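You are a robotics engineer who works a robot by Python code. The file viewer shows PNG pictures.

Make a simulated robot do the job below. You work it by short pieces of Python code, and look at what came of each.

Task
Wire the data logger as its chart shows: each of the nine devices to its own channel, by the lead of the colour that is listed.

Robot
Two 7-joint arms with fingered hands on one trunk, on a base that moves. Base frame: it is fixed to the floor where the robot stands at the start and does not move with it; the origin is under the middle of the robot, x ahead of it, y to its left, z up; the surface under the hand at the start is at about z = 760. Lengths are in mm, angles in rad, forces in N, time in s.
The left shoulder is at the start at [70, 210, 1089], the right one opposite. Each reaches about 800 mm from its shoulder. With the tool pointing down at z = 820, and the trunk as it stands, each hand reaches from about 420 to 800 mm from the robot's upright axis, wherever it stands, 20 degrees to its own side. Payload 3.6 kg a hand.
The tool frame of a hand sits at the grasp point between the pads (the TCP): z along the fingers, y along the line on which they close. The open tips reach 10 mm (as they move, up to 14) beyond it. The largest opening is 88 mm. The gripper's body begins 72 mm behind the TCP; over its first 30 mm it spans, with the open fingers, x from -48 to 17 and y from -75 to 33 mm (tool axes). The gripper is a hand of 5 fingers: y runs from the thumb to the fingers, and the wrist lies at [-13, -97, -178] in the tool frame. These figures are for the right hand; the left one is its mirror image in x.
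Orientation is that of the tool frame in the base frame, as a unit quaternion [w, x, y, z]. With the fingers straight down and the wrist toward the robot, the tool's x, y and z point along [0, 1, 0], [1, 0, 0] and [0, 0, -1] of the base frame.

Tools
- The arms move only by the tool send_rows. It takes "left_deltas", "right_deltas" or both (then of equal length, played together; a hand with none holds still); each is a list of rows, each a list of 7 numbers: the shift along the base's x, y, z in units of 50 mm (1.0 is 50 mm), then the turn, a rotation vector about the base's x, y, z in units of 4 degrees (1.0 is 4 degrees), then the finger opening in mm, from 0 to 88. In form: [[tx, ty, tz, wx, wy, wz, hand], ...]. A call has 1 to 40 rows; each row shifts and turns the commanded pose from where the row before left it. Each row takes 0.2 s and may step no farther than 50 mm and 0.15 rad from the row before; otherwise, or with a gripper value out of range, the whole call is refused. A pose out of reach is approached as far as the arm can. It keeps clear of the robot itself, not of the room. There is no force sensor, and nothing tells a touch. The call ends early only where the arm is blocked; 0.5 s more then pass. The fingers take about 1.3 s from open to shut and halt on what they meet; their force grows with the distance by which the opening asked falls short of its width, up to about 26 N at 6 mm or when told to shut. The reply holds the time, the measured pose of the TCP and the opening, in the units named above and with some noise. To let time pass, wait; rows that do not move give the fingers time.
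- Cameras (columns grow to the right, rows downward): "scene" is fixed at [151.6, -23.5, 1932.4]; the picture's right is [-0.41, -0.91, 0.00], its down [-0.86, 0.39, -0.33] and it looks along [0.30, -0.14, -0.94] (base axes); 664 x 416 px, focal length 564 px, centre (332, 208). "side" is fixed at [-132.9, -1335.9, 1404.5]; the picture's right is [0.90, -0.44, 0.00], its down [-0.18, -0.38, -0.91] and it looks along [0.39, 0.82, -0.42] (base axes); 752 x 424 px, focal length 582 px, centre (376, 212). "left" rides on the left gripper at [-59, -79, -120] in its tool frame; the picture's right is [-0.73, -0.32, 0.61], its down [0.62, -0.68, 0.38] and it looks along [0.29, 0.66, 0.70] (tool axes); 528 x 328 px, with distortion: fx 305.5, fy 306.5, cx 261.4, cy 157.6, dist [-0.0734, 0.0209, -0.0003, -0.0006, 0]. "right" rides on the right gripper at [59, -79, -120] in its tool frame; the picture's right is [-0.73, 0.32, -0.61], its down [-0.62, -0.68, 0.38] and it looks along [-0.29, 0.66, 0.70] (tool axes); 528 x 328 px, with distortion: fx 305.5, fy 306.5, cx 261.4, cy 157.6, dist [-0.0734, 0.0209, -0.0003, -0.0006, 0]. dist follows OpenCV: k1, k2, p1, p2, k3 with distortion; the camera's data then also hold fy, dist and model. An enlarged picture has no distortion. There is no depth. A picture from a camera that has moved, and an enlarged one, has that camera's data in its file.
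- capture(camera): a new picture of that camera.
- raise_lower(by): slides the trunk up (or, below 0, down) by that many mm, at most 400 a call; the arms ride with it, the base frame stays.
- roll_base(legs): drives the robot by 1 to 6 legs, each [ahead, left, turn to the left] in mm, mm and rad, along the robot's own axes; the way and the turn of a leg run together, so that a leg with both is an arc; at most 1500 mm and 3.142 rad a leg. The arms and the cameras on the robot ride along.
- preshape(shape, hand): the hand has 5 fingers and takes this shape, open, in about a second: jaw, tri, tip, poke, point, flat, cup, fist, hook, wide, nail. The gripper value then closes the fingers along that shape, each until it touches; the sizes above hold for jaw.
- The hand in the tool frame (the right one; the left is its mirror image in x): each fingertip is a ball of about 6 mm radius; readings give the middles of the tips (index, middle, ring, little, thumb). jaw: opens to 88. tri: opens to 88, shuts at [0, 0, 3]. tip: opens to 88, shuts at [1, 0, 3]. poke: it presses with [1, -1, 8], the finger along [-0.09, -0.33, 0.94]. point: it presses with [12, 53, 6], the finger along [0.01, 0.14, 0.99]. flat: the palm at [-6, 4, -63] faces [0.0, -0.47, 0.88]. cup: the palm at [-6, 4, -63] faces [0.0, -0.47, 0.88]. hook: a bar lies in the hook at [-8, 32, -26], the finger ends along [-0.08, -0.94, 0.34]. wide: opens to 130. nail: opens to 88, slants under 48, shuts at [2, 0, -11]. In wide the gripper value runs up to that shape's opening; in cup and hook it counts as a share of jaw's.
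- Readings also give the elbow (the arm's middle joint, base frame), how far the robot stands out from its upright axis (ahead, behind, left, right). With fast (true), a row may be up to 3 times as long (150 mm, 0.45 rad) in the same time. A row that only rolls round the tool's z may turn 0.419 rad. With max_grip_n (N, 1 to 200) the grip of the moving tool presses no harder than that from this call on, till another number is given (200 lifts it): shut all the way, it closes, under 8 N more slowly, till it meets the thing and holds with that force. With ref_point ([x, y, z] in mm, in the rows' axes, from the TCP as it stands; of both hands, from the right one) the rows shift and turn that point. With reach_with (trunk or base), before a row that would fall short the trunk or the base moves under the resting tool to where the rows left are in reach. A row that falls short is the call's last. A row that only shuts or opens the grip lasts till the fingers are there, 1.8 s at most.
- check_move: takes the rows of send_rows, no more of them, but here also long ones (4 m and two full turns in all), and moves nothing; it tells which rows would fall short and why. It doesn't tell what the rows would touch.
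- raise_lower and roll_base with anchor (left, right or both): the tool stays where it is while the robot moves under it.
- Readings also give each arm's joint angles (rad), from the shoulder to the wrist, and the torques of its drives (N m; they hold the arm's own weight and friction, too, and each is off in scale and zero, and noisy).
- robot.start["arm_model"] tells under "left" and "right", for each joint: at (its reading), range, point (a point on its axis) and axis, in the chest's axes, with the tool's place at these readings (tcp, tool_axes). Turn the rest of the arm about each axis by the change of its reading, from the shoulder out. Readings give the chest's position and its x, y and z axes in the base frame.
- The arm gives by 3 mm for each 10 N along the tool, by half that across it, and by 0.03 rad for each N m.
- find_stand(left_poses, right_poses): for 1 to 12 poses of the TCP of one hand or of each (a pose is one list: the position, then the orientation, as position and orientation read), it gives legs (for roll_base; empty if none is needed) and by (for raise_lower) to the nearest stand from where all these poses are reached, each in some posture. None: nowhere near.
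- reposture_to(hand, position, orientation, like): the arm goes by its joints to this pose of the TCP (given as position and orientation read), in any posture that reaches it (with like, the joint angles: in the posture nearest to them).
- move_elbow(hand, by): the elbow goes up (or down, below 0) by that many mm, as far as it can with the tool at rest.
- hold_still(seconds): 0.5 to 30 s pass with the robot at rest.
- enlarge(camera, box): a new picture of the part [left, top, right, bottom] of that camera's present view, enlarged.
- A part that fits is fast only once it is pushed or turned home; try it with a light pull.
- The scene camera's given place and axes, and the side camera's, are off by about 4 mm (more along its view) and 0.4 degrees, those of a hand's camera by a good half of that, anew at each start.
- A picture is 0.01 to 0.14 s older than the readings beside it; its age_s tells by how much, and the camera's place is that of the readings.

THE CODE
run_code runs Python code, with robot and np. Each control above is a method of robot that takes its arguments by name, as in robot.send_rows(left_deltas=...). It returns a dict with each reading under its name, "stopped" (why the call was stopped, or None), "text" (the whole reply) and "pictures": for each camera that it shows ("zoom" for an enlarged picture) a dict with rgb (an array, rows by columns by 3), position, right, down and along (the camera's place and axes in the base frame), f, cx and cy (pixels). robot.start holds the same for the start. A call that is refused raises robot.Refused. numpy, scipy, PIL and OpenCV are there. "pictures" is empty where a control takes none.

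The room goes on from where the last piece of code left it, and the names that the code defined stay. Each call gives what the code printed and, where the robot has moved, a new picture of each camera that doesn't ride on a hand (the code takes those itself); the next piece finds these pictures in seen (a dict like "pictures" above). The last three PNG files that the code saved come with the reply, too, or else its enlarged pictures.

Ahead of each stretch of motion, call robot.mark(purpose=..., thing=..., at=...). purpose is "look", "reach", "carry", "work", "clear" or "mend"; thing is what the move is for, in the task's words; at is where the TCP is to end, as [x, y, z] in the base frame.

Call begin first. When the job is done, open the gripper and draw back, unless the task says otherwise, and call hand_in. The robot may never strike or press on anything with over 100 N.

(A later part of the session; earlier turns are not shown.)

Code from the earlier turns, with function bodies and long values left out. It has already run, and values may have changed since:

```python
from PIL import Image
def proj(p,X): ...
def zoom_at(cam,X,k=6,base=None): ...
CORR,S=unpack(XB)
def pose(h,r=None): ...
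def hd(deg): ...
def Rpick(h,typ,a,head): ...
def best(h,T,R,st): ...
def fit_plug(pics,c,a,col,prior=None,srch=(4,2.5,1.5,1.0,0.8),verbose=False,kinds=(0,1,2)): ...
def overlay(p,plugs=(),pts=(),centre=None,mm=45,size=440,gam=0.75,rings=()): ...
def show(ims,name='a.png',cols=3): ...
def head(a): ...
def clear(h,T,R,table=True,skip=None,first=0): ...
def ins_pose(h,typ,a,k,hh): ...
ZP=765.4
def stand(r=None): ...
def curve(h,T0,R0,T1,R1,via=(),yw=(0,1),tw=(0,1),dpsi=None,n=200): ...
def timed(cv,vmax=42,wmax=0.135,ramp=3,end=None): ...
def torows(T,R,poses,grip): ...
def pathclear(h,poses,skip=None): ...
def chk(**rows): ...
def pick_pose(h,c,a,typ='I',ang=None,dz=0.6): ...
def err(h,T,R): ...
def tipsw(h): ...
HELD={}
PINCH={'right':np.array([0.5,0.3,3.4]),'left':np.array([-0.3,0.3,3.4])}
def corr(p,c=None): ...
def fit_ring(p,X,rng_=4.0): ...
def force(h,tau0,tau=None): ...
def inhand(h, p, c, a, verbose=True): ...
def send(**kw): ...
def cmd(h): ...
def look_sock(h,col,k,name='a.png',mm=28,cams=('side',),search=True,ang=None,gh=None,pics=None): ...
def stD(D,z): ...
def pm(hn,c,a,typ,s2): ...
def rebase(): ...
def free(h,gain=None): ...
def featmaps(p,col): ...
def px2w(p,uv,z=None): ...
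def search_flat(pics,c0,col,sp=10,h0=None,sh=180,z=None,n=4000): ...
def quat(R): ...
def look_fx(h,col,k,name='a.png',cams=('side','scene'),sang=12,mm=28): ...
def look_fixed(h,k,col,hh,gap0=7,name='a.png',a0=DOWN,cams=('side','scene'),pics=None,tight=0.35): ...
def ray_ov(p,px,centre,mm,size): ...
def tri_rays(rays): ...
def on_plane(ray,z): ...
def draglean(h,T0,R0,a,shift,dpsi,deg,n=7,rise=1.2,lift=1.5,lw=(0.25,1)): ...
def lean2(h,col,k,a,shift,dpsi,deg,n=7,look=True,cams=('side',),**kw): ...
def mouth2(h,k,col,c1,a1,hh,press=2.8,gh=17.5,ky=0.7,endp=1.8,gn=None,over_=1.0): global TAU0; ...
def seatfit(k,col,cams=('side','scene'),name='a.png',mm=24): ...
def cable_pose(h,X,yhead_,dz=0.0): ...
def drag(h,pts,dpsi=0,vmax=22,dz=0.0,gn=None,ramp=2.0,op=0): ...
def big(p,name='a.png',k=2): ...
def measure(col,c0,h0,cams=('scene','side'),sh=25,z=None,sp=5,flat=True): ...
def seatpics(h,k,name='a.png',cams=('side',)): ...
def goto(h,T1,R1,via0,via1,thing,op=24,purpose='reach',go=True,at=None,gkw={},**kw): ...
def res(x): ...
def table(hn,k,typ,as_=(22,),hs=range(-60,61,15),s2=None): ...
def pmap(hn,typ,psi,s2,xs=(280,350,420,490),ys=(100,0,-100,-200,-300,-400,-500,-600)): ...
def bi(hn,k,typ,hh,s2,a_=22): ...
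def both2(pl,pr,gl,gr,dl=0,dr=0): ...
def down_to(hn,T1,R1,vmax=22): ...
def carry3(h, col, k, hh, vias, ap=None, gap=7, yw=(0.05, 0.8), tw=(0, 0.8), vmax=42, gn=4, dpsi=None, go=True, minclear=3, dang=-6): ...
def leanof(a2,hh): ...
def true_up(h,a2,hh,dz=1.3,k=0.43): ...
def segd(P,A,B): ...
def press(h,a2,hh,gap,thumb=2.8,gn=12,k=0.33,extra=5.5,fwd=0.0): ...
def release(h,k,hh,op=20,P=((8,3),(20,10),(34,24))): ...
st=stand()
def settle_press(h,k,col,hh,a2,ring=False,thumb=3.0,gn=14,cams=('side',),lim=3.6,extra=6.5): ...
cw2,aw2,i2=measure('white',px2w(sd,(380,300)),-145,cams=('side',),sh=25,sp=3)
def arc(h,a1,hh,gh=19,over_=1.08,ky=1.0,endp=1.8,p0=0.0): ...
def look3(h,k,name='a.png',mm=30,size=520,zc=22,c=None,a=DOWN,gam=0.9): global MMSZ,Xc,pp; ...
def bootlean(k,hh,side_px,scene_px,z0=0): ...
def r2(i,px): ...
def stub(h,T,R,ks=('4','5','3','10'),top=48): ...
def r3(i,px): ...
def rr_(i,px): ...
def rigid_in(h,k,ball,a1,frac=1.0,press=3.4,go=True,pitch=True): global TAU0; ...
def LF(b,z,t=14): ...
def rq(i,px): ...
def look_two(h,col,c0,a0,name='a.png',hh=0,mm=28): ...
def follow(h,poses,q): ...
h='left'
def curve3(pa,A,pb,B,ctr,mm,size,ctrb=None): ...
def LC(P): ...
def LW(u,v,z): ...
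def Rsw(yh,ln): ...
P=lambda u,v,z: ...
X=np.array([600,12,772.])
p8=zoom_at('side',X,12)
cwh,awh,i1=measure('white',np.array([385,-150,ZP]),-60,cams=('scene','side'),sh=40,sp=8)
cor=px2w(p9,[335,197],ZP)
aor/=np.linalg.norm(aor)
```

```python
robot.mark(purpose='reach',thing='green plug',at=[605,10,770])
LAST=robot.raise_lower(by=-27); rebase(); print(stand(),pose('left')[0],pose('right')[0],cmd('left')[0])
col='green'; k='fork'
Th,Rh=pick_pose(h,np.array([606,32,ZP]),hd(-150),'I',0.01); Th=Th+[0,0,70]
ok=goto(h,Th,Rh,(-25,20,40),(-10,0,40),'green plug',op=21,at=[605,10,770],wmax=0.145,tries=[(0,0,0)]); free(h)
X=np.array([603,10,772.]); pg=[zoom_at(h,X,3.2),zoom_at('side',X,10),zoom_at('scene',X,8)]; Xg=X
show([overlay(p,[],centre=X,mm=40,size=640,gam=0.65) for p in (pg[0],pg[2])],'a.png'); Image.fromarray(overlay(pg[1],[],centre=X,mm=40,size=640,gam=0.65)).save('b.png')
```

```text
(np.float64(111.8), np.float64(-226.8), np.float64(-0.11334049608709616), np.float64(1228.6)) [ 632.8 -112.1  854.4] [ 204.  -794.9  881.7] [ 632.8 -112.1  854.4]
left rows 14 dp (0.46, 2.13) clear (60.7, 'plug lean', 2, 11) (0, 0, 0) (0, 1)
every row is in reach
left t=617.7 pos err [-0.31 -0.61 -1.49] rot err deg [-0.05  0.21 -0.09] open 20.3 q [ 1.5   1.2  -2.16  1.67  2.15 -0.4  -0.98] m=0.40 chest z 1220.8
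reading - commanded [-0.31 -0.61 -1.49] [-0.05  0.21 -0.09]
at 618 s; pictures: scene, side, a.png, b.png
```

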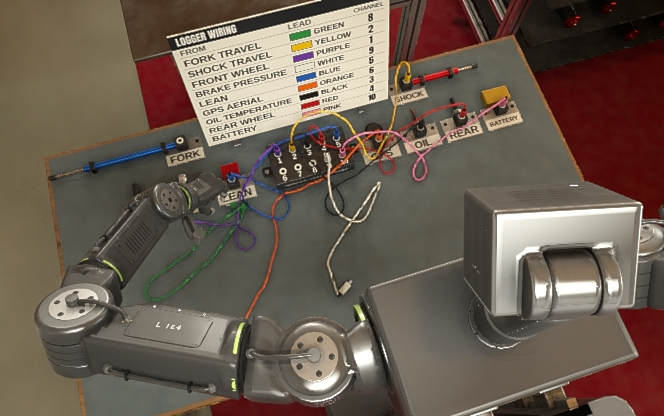

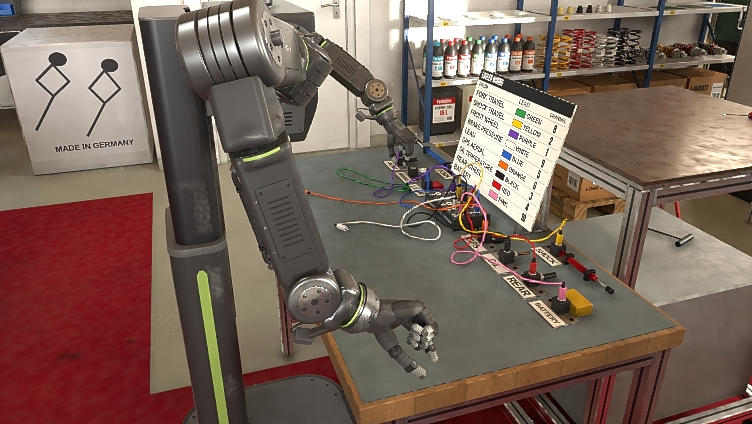

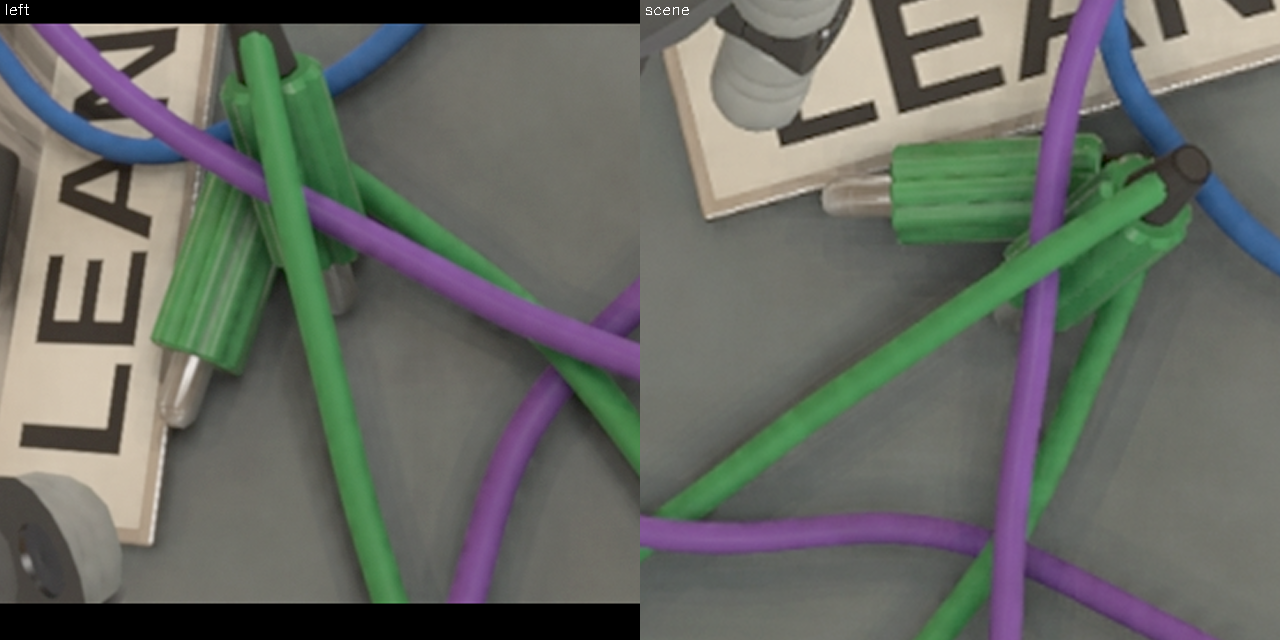

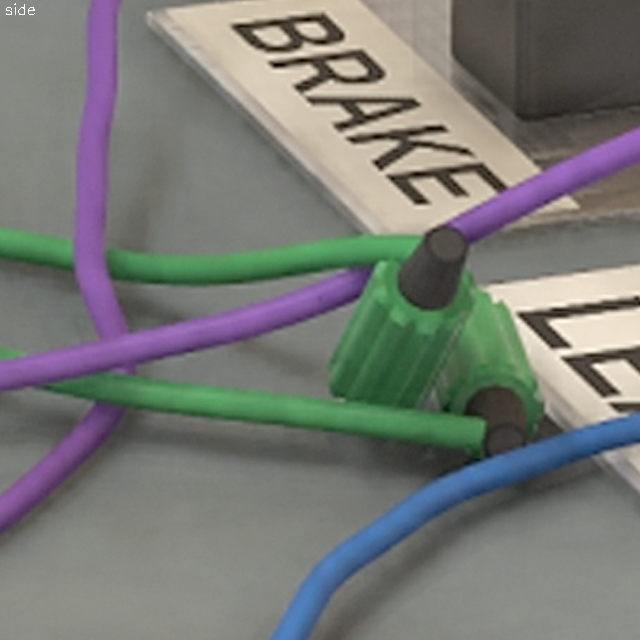

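```python
def rg(i,px): return ray_ov(pg[i],px,Xg,40,640)
bootA,e=tri_rays([rg(1,[443,243]),rg(2,[550,163])]); ballA,e2=tri_rays([rg(0,[342,297]),rg(2,[372,310])]); print(bootA,e,ballA,e2,np.linalg.norm(bootA-ballA))
aA=(ballA-bootA)/np.linalg.norm(ballA-bootA); cA=(ballA-aA*19.9+bootA+aA*23)/2
cA,aA,info=fit_plug(pg[1:],cA,aA,'green',prior=lambda c_,a_,c0=cA.copy(),a0=aA.copy():list((c_-c0)/0.8)+list((a_-a0)/0.04),srch=(1.5,1.2,0.8)); print('A',cA,head(aA),np.degrees(np.arcsin(aA[2])),info)
cB,aB=search_flat([pg[2],pg[0]],on_plane(rg(2,[357,190]),ZP),'green',sp=2,h0=65,sh=10)
show([overlay(p,[(cA,aA),(cB,aB)],centre=Xg,mm=40,size=520,gam=0.65) for p in pg],'a.png')
table('left','fork','L',(45,52),range(-30,61,15)); table('left','fork','I',(22,35,45),range(-5,21,5))
table('left','8','L',(45,52),range(-60,31,15)); table('left','8','I',(22,35,45),range(-40,-9,10)); table('right','8','I',(22,35,45),range(-30,1,10))
for hn in ('left','right'):
    print(hn,'A',[(t_,round(float(best(hn,*pick_pose(hn,cA,aA,t_,0.01),stand())),2)) for t_ in 'IL'],'B',[(t_,round(float(pm(hn,cB,aB,t_,stand())),2)) for t_ in 'IL'])
```

```text
[601.66 -23.7  794.91] [0.13, 0.13] [605.23   3.75 761.38] [0.46, 0.46] 43.47242279048555
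A [603.8   -8.81 776.81] 82.2268424013206 -49.27218529110932 [30, 27]
green [618.96  -0.86 766.07] 67.0 [33, 33]
left fork L 45 [(-30, 0.74, 10), (-15, 0.58, 10), (0, 0.44, 7), (15, 0.33, -10), (30, -1.0, -20), (45, -1.0, -58), (60, -1.0, -28)]
left fork L 52 [(-30, 0.62, 10), (-15, 0.51, 10), (0, 0.39, 3), (15, 0.3, -17), (30, -1.0, -25), (45, -1.0, -58), (60, -1.0, -27)]
left fork I 22 [(-5, 0.5, 9), (0, 0.68, 9), (5, 0.8, 9), (10, 0.89, 9), (15, 0.96, 7), (20, 1.02, 2)]
left fork I 35 [(-5, 0.54, 10), (0, 0.7, 10), (5, 0.81, 10), (10, 0.9, 10), (15, 0.97, 8), (20, 1.03, 3)]
left fork I 45 [(-5, 0.4, 10), (0, 0.61, 10), (5, 0.74, 10), (10, 0.83, 10), (15, 0.91, 9), (20, 0.98, 4)]
left 8 L 45 [(-60, 0.6, 6), (-45, 0.47, 8), (-30, 0.31, 9), (-15, 0.17, 5), (0, 0.02, -1), (15, -1.0, -6), (30, -1.0, -6)]
left 8 L 52 [(-60, 0.47, 10), (-45, 0.36, 10), (-30, 0.24, 9), (-15, 0.1, 4), (0, -1.0, -2), (15, -1.0, -4), (30, -1.0, -3)]
left 8 I 22 [(-40, 0.89, 9), (-30, 0.97, 9), (-20, 0.87, 9), (-10, 0.8, 6)]
left 8 I 35 [(-40, 0.94, 10), (-30, 0.92, 10), (-20, 0.83, 8), (-10, 0.75, 5)]
left 8 I 45 [(-40, 0.9, 10), (-30, 0.93, 10), (-20, 0.83, 8), (-10, 0.76, 4)]
right 8 I 22 [(-30, 0.45, 10), (-20, 0.56, 7), (-10, 0.65, 4), (0, 0.72, 1)]
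right 8 I 35 [(-30, 0.47, 9), (-20, 0.58, 6), (-10, 0.67, 4), (0, 0.73, -1)]
right 8 I 45 [(-30, 0.46, 9), (-20, 0.58, 6), (-10, 0.68, 3), (0, 0.72, -2)]
left A [('I', 0.06), ('L', 0.64)] B [('I', 0.02), ('L', 0.45)]
right A [('I', -1.0), ('L', -1.0)] B [('I', -1.0), ('L', -1.0)]
at 618 s; pictures: a.png
```

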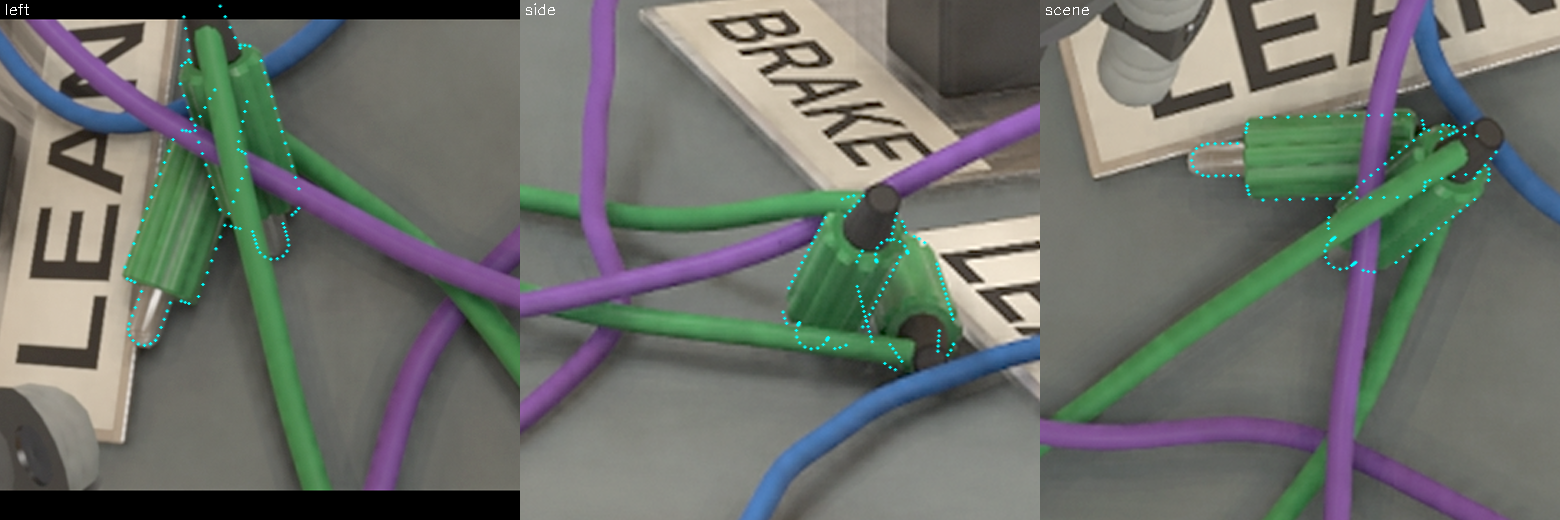

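```python
print('purple')
PU=curve3(pg[2],[(372,540),(385,400),(398,300),(405,240),(412,160),(432,80),(462,8)],pg[0],[(640,358),(540,325),(420,262),(320,210),(240,170),(150,118),(42,28)],Xg,40,640)
for X_,e in PU: print(X_.round(1),e)
print('green A')
GA=curve3(pg[2],[(510,192),(440,232),(380,268),(250,355),(100,470)],pg[0],[(256,40),(268,120),(290,230),(330,390),(388,600)],Xg,40,640)
for X_,e in GA: print(X_.round(1),e)
print('blue')
for X_,e in curve3(pg[2],[(478,60),(500,120),(580,205),(632,255)],pg[1],[(640,425),(560,447),(470,480),(380,530),(310,590),(290,640)],Xg,40,640): print(X_.round(1),e)
PUp=np.array([p for p,e in PU]); t_=np.linspace(0,len(PUp)-1,100); PUi=np.c_[[np.interp(t_,range(len(PUp)),PUp[:,i]) for i in range(3)]].T
for gh_ in (19,21,22.5):
  for dps in (0,-12):
    G=cA-aA*(gh_-13); R=Rpick(h,'L',0.01,head(aA)+dps); o=[]
    for op in (17,21):
        for sgn in (1,-1):
            tip=G+R[:,1]*sgn*(op/2+6); o.append(round(float(np.hypot(*(PUi-tip)[:,:2].T).min()),1))
    print(gh_,dps,G.round(1),R[:,1].round(2),'plan distance tip-purple (index,thumb; 17 then 21)',o)
```

```text
purple
[573.7  14.3 770.8] 0.07
[587.6   6.2 778.1] 0.05
[597.5  -0.  782.1] 0.06
[603.5  -3.7 785. ] 0.01
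[610.7  -8.3 790.9] 0.04
[618.4 -14.3 793.6] 0.01
[625.4 -21.1 794.6] 0.0
green A
[602.9 -17.9 788.2] 0.0
[604.5  -8.  780.6] 0.0
[603.2   0.5 779.9] 0.08
[581.9  17.8 824.2] 0.07
[598.8  42.4 763.8] 0.04
blue
[630.8 -20.5 763.8] 0.04
[622.4 -20.1 763. ] 0.01
[607.3 -25.2 763.7] 0.04
[598.5 -28.8 763.5] 0.07
19 0 [603.3 -12.7 781.4] [ 0.99 -0.14  0.  ] plan distance tip-purple (index,thumb; 17 then 21) [0.7, 13.6, 0.5, 14.5]
19 -12 [603.3 -12.7 781.4] [ 0.94 -0.34 -0.  ] plan distance tip-purple (index,thumb; 17 then 21) [3.4, 10.8, 2.6, 11.2]
21 0 [603.1 -14.  782.9] [ 0.99 -0.14  0.  ] plan distance tip-purple (index,thumb; 17 then 21) [1.8, 14.8, 0.6, 15.6]
21 -12 [603.1 -14.  782.9] [ 0.94 -0.34 -0.  ] plan distance tip-purple (index,thumb; 17 then 21) [4.4, 11.9, 3.6, 12.4]
22.5 0 [603.  -14.9 784. ] [ 0.99 -0.14  0.  ] plan distance tip-purple (index,thumb; 17 then 21) [2.6, 15.7, 1.4, 16.5]
22.5 -12 [603.  -14.9 784. ] [ 0.94 -0.34 -0.  ] plan distance tip-purple (index,thumb; 17 then 21) [5.2, 12.8, 4.4, 13.3]
at 618 s; pictures: none, as the robot has not moved
```

```python
G=cA-aA*7.5; Rg=Rpick(h,'L',0.01,head(aA)-10); PP=lambda P:(np.array(P,float)-Rg@PINCH[h],Rg)
pre=PP(G+[-1,-22,20]); T0,R0=cmd(h)
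pl=timed(curve(h,T0,R0,*pre,via=[pre[0]+[0,5,35]],yw=(0,0.8)),vmax=26,wmax=0.14,ramp=2,end=1.2)
al=pl+[PP(G+[-1,-17,7]),PP(G+[-0.6,-9,2]),PP(G+[0,-2.5,0.3]),PP(G)]
print(len(al),pathclear(h,al)); rows=torows(T0,R0,al,18); s=chk(**{h+'_deltas':rows}); print(s)
if s.endswith('every row is in reach'):
    robot.mark(purpose='reach',thing='green plug',at=al[-1][0].round(0).tolist()); TAU0=LAST[h+'_joint torques']
    send(**{h+'_deltas':rows},max_grip_n=4); err(h,*al[-1])
    Xg=G+[0,3,-4]; pg=[zoom_at(h,Xg,3),zoom_at('side',Xg,10),zoom_at('scene',Xg,8)]
    show([overlay(p,[(cA,aA)],pts=tipsw(h),centre=Xg,mm=32,size=520,gam=0.65) for p in pg],'a.png'); print([t-G for t in tipsw(h)])
```

```text
12 (16.3, 'table', 7, 11)
every row is in reach
left t=620.6 pos err [-0.54  0.98 -1.89] rot err deg [ 0.03 -0.25 -0.21] open 17.5 q [ 1.08  1.11 -1.84  1.87  0.33 -0.62  1.29] m=0.64 chest z 1216.1
[array([12.63, -2.87, -2.54]), array([-15.44,   6.24,  -0.26])]
at 621 s; pictures: scene, side, a.png
```

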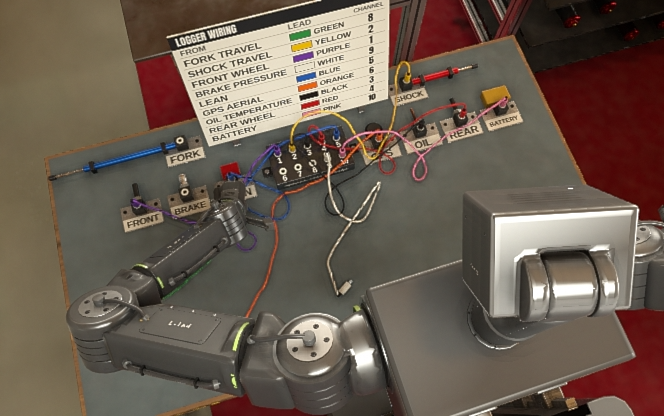

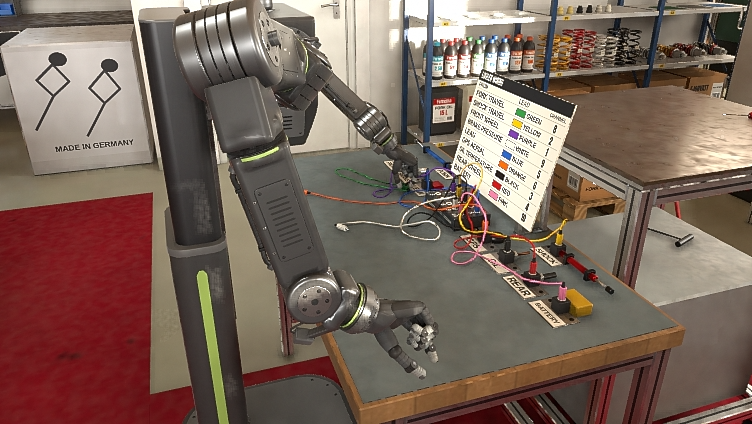

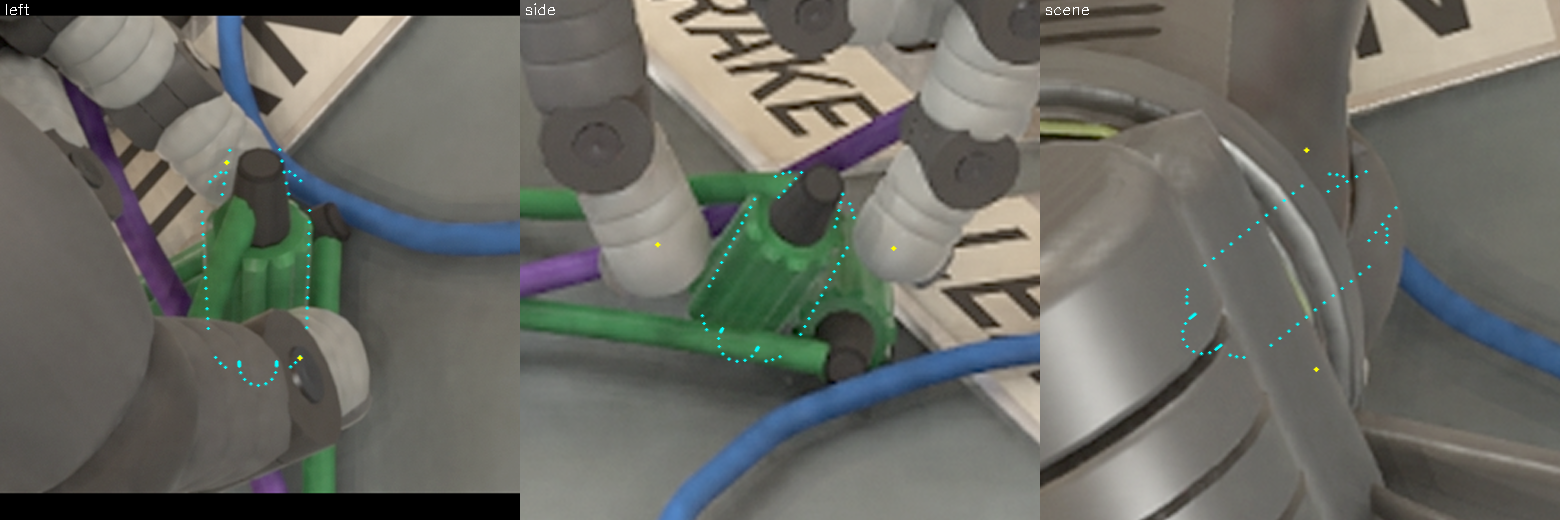

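```python
T0,R0=cmd(h); e=np.array([0.9,-1.1,-0.1])
send(**{h+'_deltas':torows(T0,R0,[(T0+e,R0)],18)+[[0,0,0,0,0,0,0]]},max_grip_n=4); print(LAST[h+'_fingertips'][0],LAST[h+'_fingertips'][4])
Xg=G+[0,3,-4]; pg=[zoom_at(h,Xg,3),zoom_at('side',Xg,10)]
c2,a2,info=fit_plug(pg,cA,aA,'green',prior=lambda c_,a_:list((c_-cA)/1.5)+list((a_-aA)/0.15),srch=(2,1.5,1.2,0.8)); print(c2,head(a2),np.degrees(np.arcsin(a2[2])),info)
ct,at,out,dh3=inhand(h,pg[0],c2,a2); print(at); HELD[h]=(ct,at)
show([overlay(p,[(c2,a2)],pts=tipsw(h),centre=Xg,mm=28,size=560,gam=0.65) for p in pg],'a.png')
```

```text
[-0.6, 9.1, 3.5] [0.3, -11.6, 3.1]
[602.61  -6.28 775.56] 83.36774351746332 -45.15074031312038 [23, 19]
in hand: outward 0.4, pinch above front 23.8, angle 45.8, tips apart 20.7, reading error [-1.06 -0.46  1.49]
[ 0.69 -0.14  0.71]
at 622 s; pictures: scene, side, a.png
```

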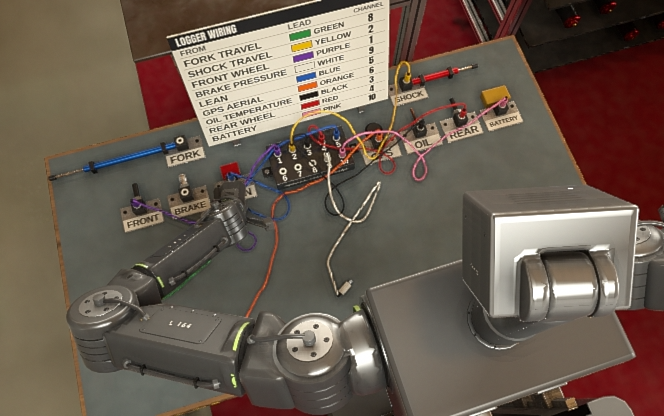

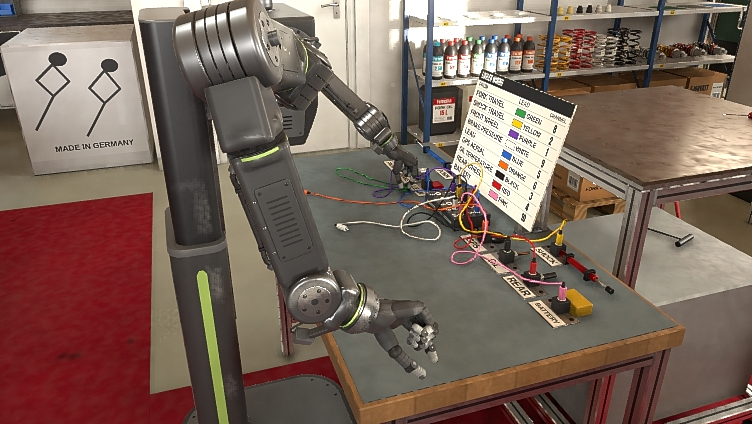

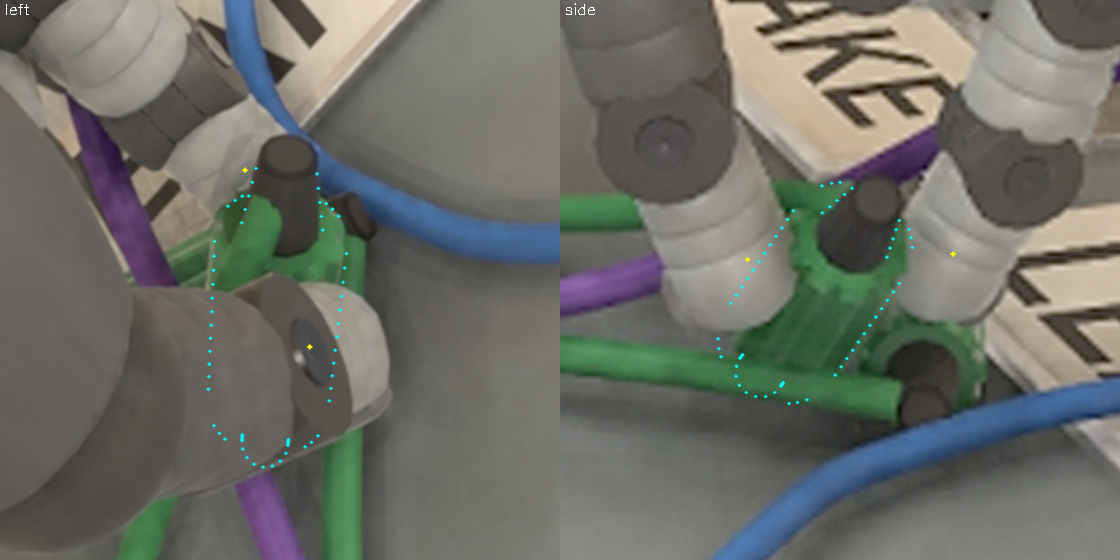

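```python
T0,R0=cmd(h); e=a2*4.2+np.array([0,-0.3,-0.3])
send(**{h+'_deltas':[[0,0,0,0,0,0,15]]+torows(T0,R0,[(T0+e,R0)],15)+[[0,0,0,0,0,0,0]]},max_grip_n=4); print(LAST[h+'_fingertips'][0],LAST[h+'_fingertips'][4])
pg=[zoom_at(h,Xg,3),zoom_at('side',Xg,10)]
c3,a3,info=fit_plug(pg,c2,a2,'green',prior=lambda c_,a_:list((c_-c2)/1.5)+list((a_-a2)/0.15)+[((c_+a_*19.9)[2]-762.6)/0.7],srch=(2,1.5,1.2,0.8)); print(c3,head(a3),np.degrees(np.arcsin(a3[2])),info)
ct,at,out,dh3=inhand(h,pg[0],c3,a3); print(at); HELD[h]=(ct,at)
show([overlay(p,[(c3,a3)],pts=tipsw(h),centre=Xg,mm=28,size=560,gam=0.65) for p in pg],'a.png')
```

```text
[-1.0, 10.4, 3.7] [0.2, -10.9, 2.2]
[602.06  -5.49 775.57] 81.56694928544664 -45.41630620956922 [20, 12]
in hand: outward 0.5, pinch above front 22.3, angle 45.9, tips apart 21.4, reading error [-1.96 -0.8   2.69]
[ 0.69 -0.12  0.71]
at 624 s; pictures: scene, side, a.png
```

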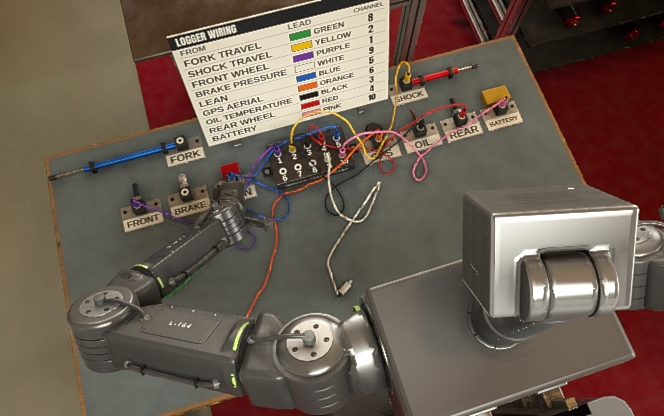

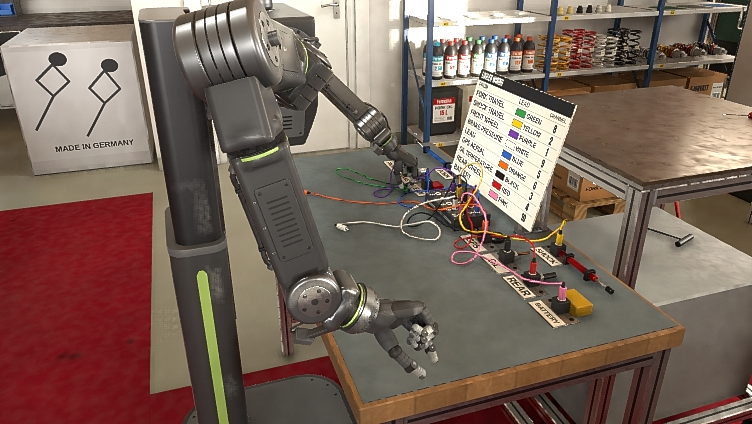

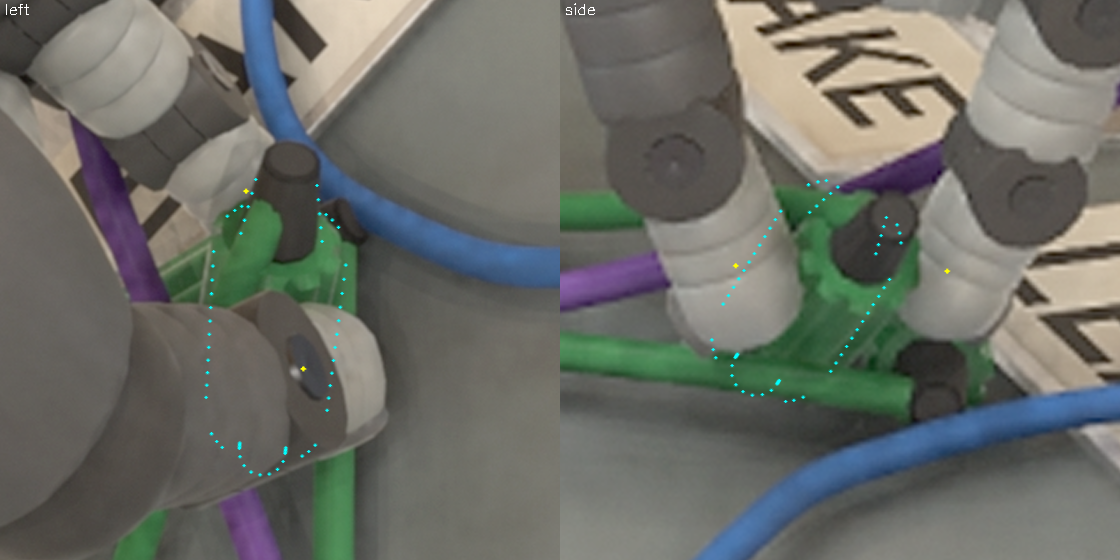

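```python
f=np.array(LAST[h+'_fingertips']); m_=(f[0]+f[4])/2; HELD[h]=(m_+at*(21-13),at); hh=-12
vi=lambda T0,Tv:[T0-a3*85,T0+[-10,-30,150],Tv+[-70,0,130],Tv+[-8,2,35]]
ok=carry3(h,col,k,hh,vi,ap=46,dang=-2,gap=7,yw=(0.18,0.85),tw=(0.15,0.85),gn=4.5,vmax=38)
if ok: c1,a1=look_sock(h,col,k,mm=30,search=True,cams=('side','scene'))
```

```text
18 (17.5, 'chart', 11, 15) every row is in reach
left t=628.6 pos err [-0.06  4.03  0.2 ] rot err deg [-0.03  0.32  0.21] open 4.7 q [ 0.93  0.71 -1.42  1.2   0.14 -1.09  2.78] m=0.22 chest z 1223.9
reading - commanded [-0.06  4.03  0.2 ] [-0.03  0.32  0.21]
in hand: outward -0.8, pinch above front 22.4, angle 43.2, tips apart 21.4, reading error [-0.81 -1.    2.05]
search [46.   2.5 21.4 -0.9  0.4] ring (array([1.54, 0.06]), 0.61) [9, 25] tip - socket [-2.63  1.59  7.92] tilt 4.4 [-0.06 -0.04 -1.  ] skew -3.1
at 629 s; pictures: scene, side, a.png
```

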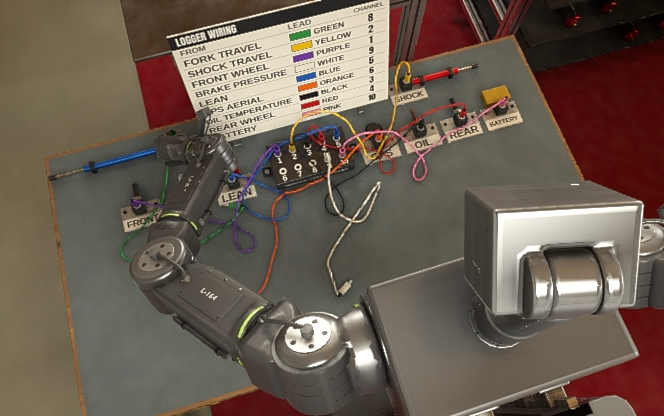

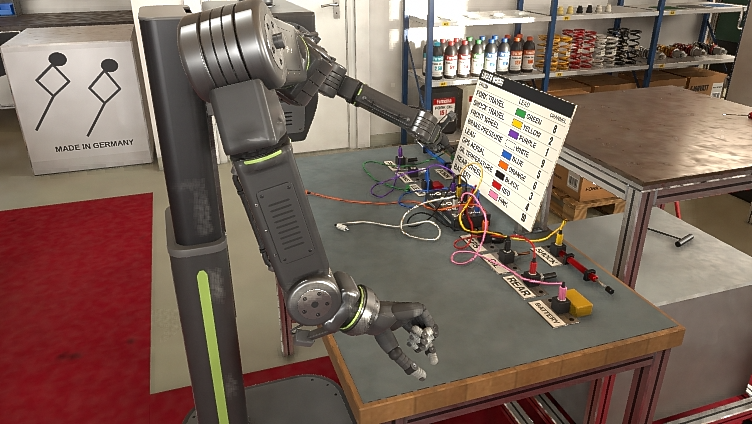

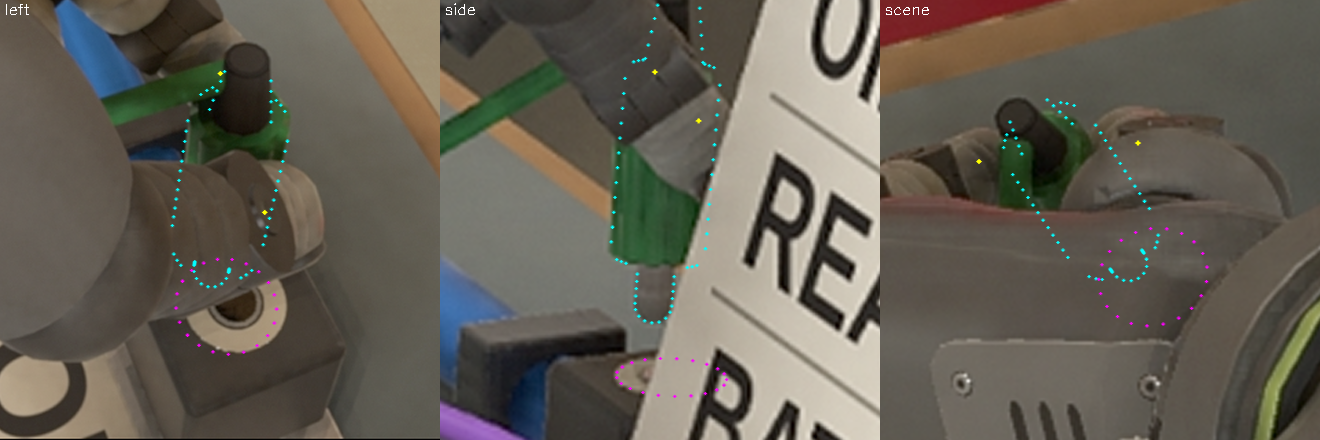

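```python
Xc=S[k]+[-2,2,24]; pp=[zoom_at(h,Xc,3),zoom_at('side',Xc,10),zoom_at('scene',Xc+[0,0,12],9)]; MMSZ=(32,640)
print(fit_ring(pp[0],S[k],3.0),pp[0].get('dpos'),clear(h,*pose(h)),force(h,TAU0))
dh=pp[0].get('dpos',np.zeros(3))
ims=[overlay(p,[],pts=[t+dh for t in tipsw(h)],centre=Xc,mm=32,size=640,rings=[S[k]],gam=0.6) for p in pp]
show(ims[:2],'a.png'); show(ims[2:],'b.png')
```

```text
(array([ 1.58, -0.02]), 0.6) [-1.36  0.79 -0.11] (21.4, 'chart', 11) [-1.8   0.93  7.78]
at 629 s; pictures: a.png, b.png
```

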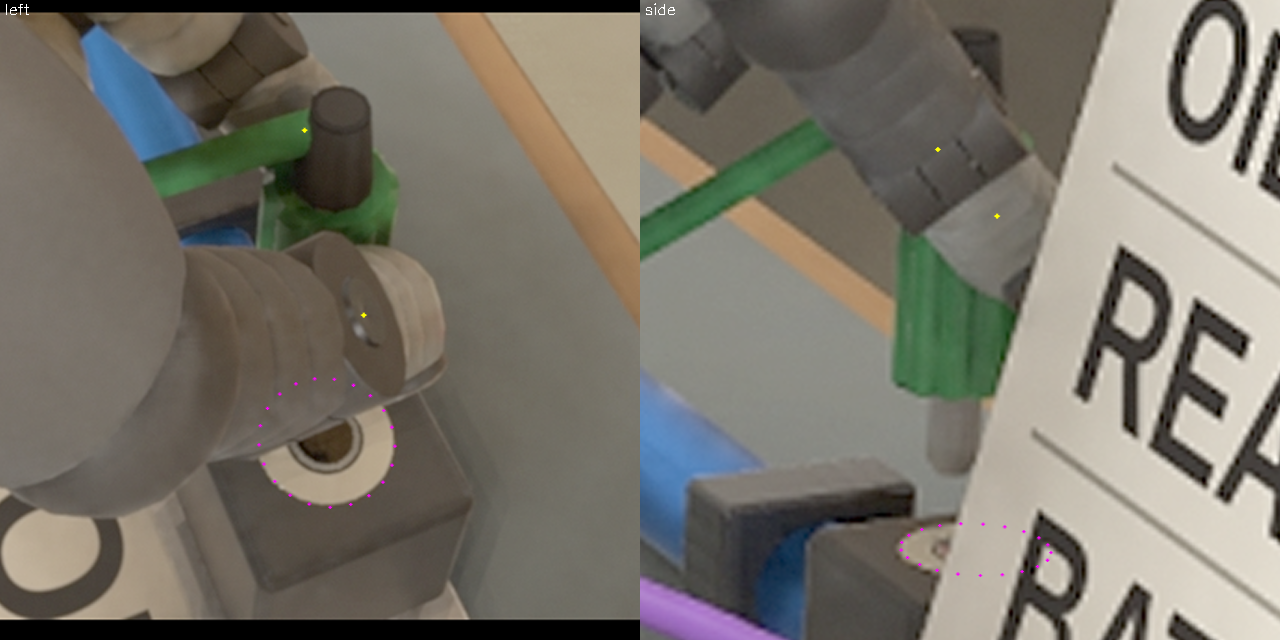

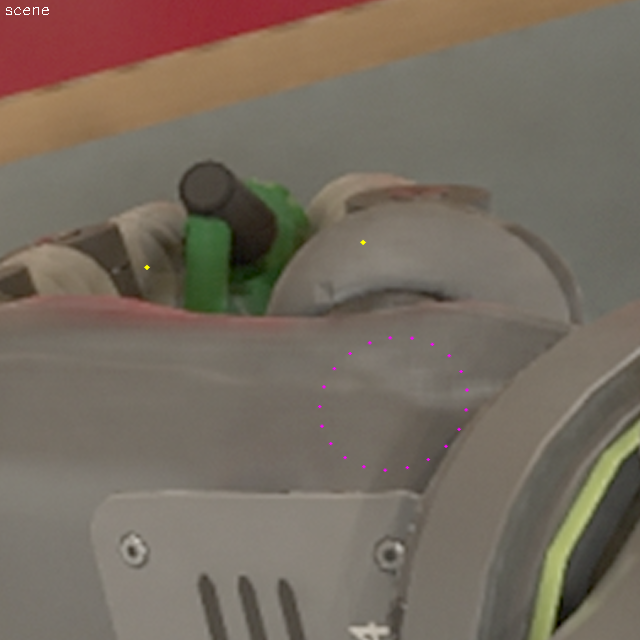

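```python
from scipy.optimize import least_squares
def ovpx(p,X,centre,mm,size):
    q=corr(p); s=q['f']/((centre-q['position'])@q['along']); return (proj(q,X)-proj(q,centre))*size/(2*mm*s)+size/2
def marksfit(marks,c0,a0,extra=None):
    # marks: (picture index, distance from the body's centre toward the pin, px, sigma px)
    def pa(x): a=np.array([x[3],x[4],-np.sqrt(1-x[3]**2-x[4]**2)]); return x[:3],a
    def res(x):
        c,a=pa(x); r=[(ovpx(pp[i],c+a*s,Xc,*MMSZ)-np.array(px))/sg for i,s,px,sg in marks]; r=list(np.concatenate(r))
        return r+(list(extra(c,a)) if extra else [])
    o=least_squares(res,np.r_[c0,a0[:2]]); c,a=pa(o.x); print('res',np.round(o.fun,1)); C=np.linalg.inv(o.jac.T@o.jac); Jb=np.c_[np.eye(3),np.array([[19.9,0],[0,19.9],[0,0]])]; print('ball sd',np.sqrt(np.diag(Jb@C@Jb.T)).round(2))
    return c,a
T,R=pose(h); f=np.array(LAST[h+'_fingertips']); m=T+dh+R@((f[0]+f[4])/2)
mk=[(0,-23,(341,110),3),(1,-23,(337,38),3),(2,-23,(206,184),3),(0,-13,(332,180),4),(2,-13,(241,228),5),(1,19.9,(311,449),2.5),(1,13,(314,378),4)]
c1,a1=marksfit(mk,c1,a1,extra=lambda c,a:[((c-a*((c-m)@a)-m)@R[:,1])/0.8]); print('ball',c1+a1*19.9-S[k],leanof(a1,hh)); inhand(h,pp[0],c1,a1)
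show([overlay(p,[(c1,a1)],centre=Xc,mm=32,size=520,rings=[S[k]],gam=0.6) for p in pp],'a.png')
```

```text
res [ 1.4  1.1 -1.5 -1.2 -0.6  0.1  0.8  0.7 -0.9  0.7 -0.1 -0.4  0.1  1.   0.3]
ball sd [0.56 0.79 0.28]
ball [-1.17  3.62  9.77] [0.97 2.75]
in hand: outward -0.2, pinch above front 20.5, angle 45.3, tips apart 21.4, reading error [-1.23  0.95 -0.44]
at 629 s; pictures: a.png
```

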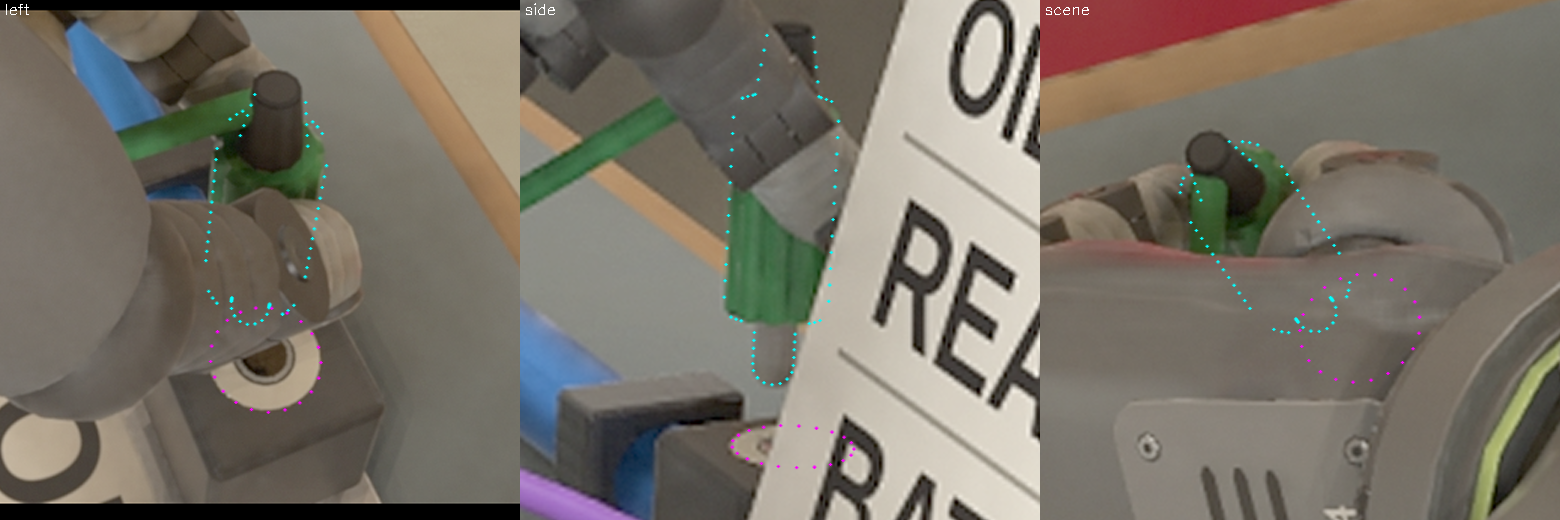

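```python
ball=c1+a1*19.9; e=S[k]-ball; T0,R0=cmd(h); Tr0=pose(h)[0]+dh; TAU0=LAST[h+'_joint torques']
robot.mark(purpose='work',thing='green plug into socket FORK',at=(S[k]+[0,0,18]).round(0).tolist())
send(**{h+'_deltas':torows(T0,R0,[(T0+np.r_[e[:2]*0.8,-2.5],R0),(T0+np.r_[e[:2],-5.6],R0)],0)}); print(pose(h)[0]-cmd(h)[0],LAST[h+'_fingertips'][0],LAST[h+'_fingertips'][4])
Xc=S[k]+[0,0,20]; pp=[zoom_at(h,Xc,3),zoom_at('side',Xc,10),zoom_at('scene',Xc+[0,0,12],9)]
print(fit_ring(pp[0],S[k],3.0),pp[0].get('dpos')); dh=pp[0].get('dpos',np.zeros(3)); mv=pose(h)[0]+dh-Tr0; print('moved',mv); c1n=c1+np.r_[e[:2],-5.2]
show([overlay(p,[(c1n,a1)],centre=Xc,mm=32,size=520,rings=[S[k]],gam=0.6) for p in pp],'a.png'); MMSZ=(32,520)
```

```text
[-1.21  1.91 -0.07] [-1.0, 10.4, 3.7] [0.2, -10.9, 2.2]
(array([-0.1 ,  0.86]), 0.37) [0.36 0.49 0.61]
moved [ 1.73 -4.7  -5.07]
at 629 s; pictures: scene, side, a.png
```

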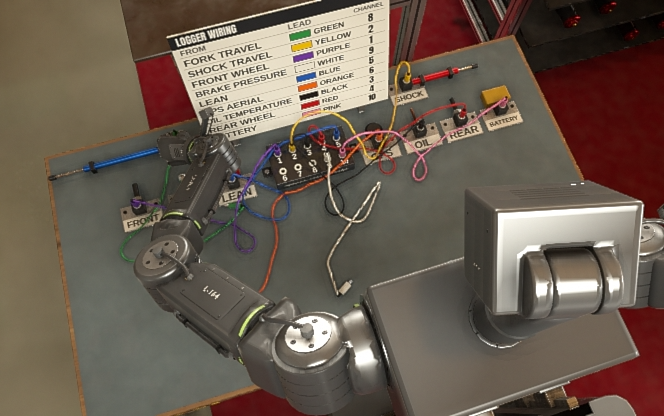

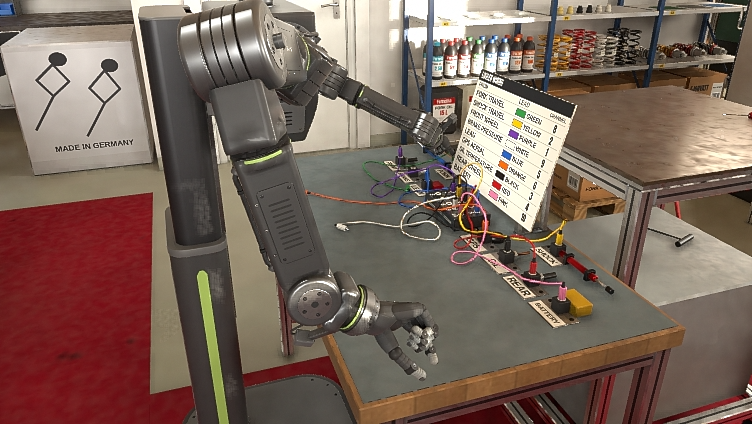

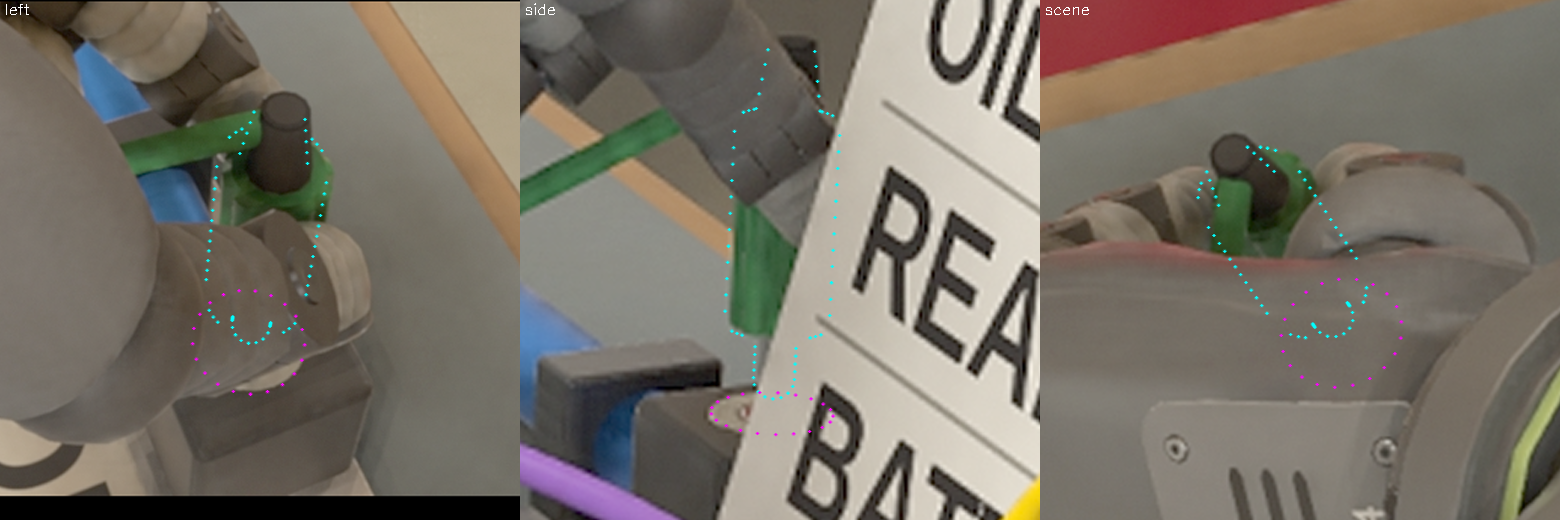

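```python
T0,R0=cmd(h); e=np.array([-0.4,0.8,0]); u=a1*[1,1,0]*24
send(**{h+'_deltas':torows(T0,R0,[(T0+e+[0,0,-1.8],R0),(T0+e+[0,0,-4.6],R0),(T0+e+u+[0,0,-6.2],R0)],0)}); print('F',force(h,TAU0),pose(h)[0]-cmd(h)[0],LAST[h+'_fingertips'][0],LAST[h+'_fingertips'][4])
look3(h,k,zc=22,mm=30,size=560,gam=0.6)
```

```text
F [-1.11 -0.87 -5.92] [-1.57  0.85  0.93] [-1.0, 10.4, 3.7] [-0.2, -9.7, 3.0]
at 630 s; pictures: scene, side, a.png
```

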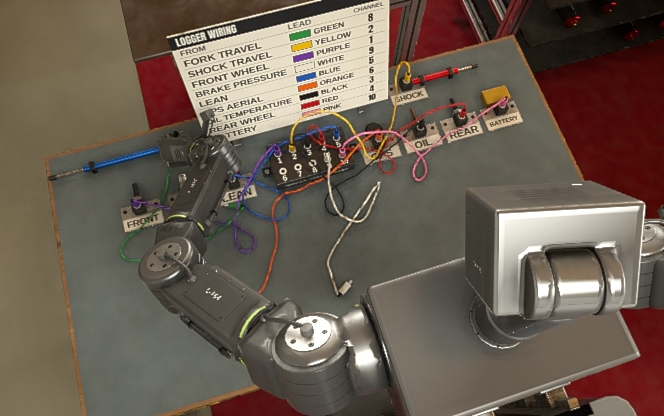

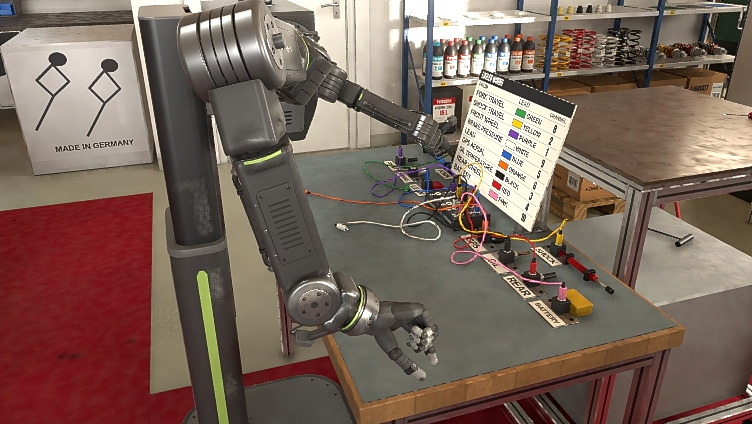

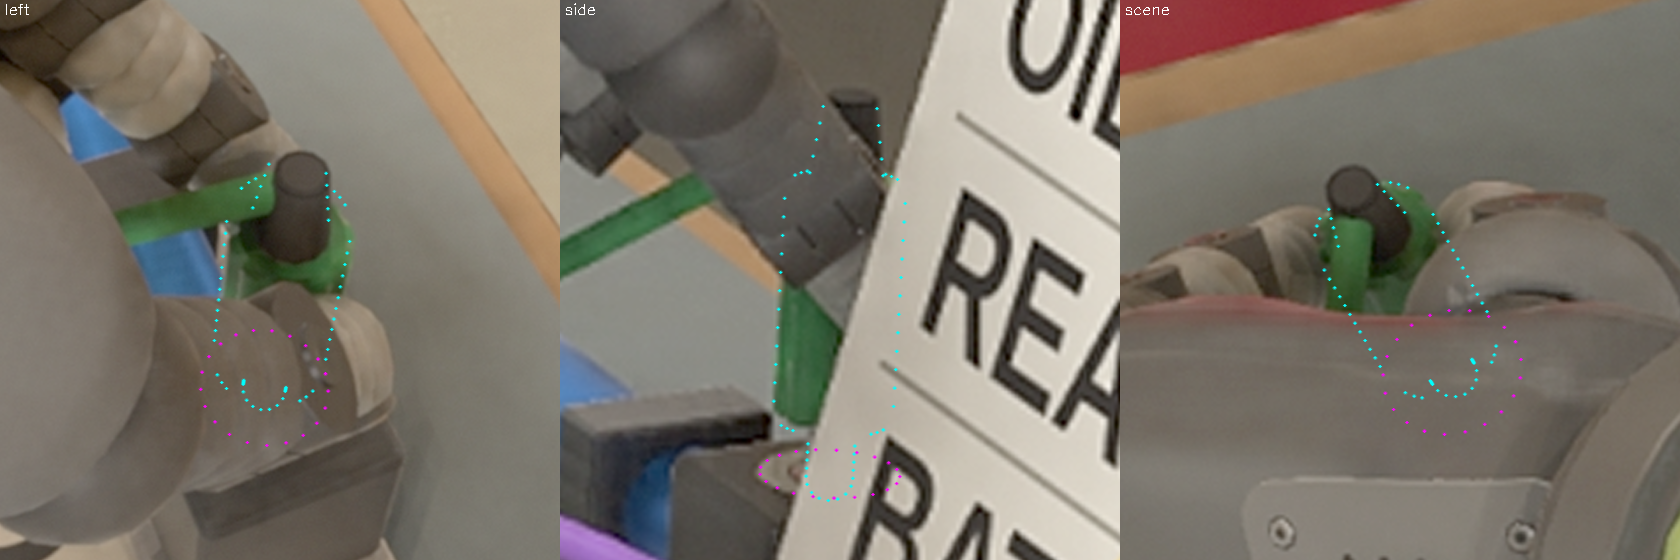

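```python
a2=bootlean(k,hh,[295,97],[231,187],z0=0)
press(h,a2,hh,7.2,thumb=0.7,gn=14,k=0.4,extra=6.0,fwd=0.0); print([t-S[k] for t in tipsw(h)],clear(h,*pose(h)))
look3(h,k,c=S[k]+[0,0,13],zc=18,size=560,gam=0.6)
```

```text
boot [ 0.43 -0.28 42.65] [0.0, 0.0] gap 6.6 lean [ 0.64 -0.25]
F [ -5.35  -2.59 -17.08] [-1.5, 10.0, 3.8] [-0.7, -9.1, 2.9] reading - commanded [-1.9   0.88  5.23]
[array([ 2.36,  7.37, 17.86]), array([ -2.69, -11.09,  17.9 ])] (11.0, 'dev', 7)
at 631 s; pictures: scene, side, a.png
```

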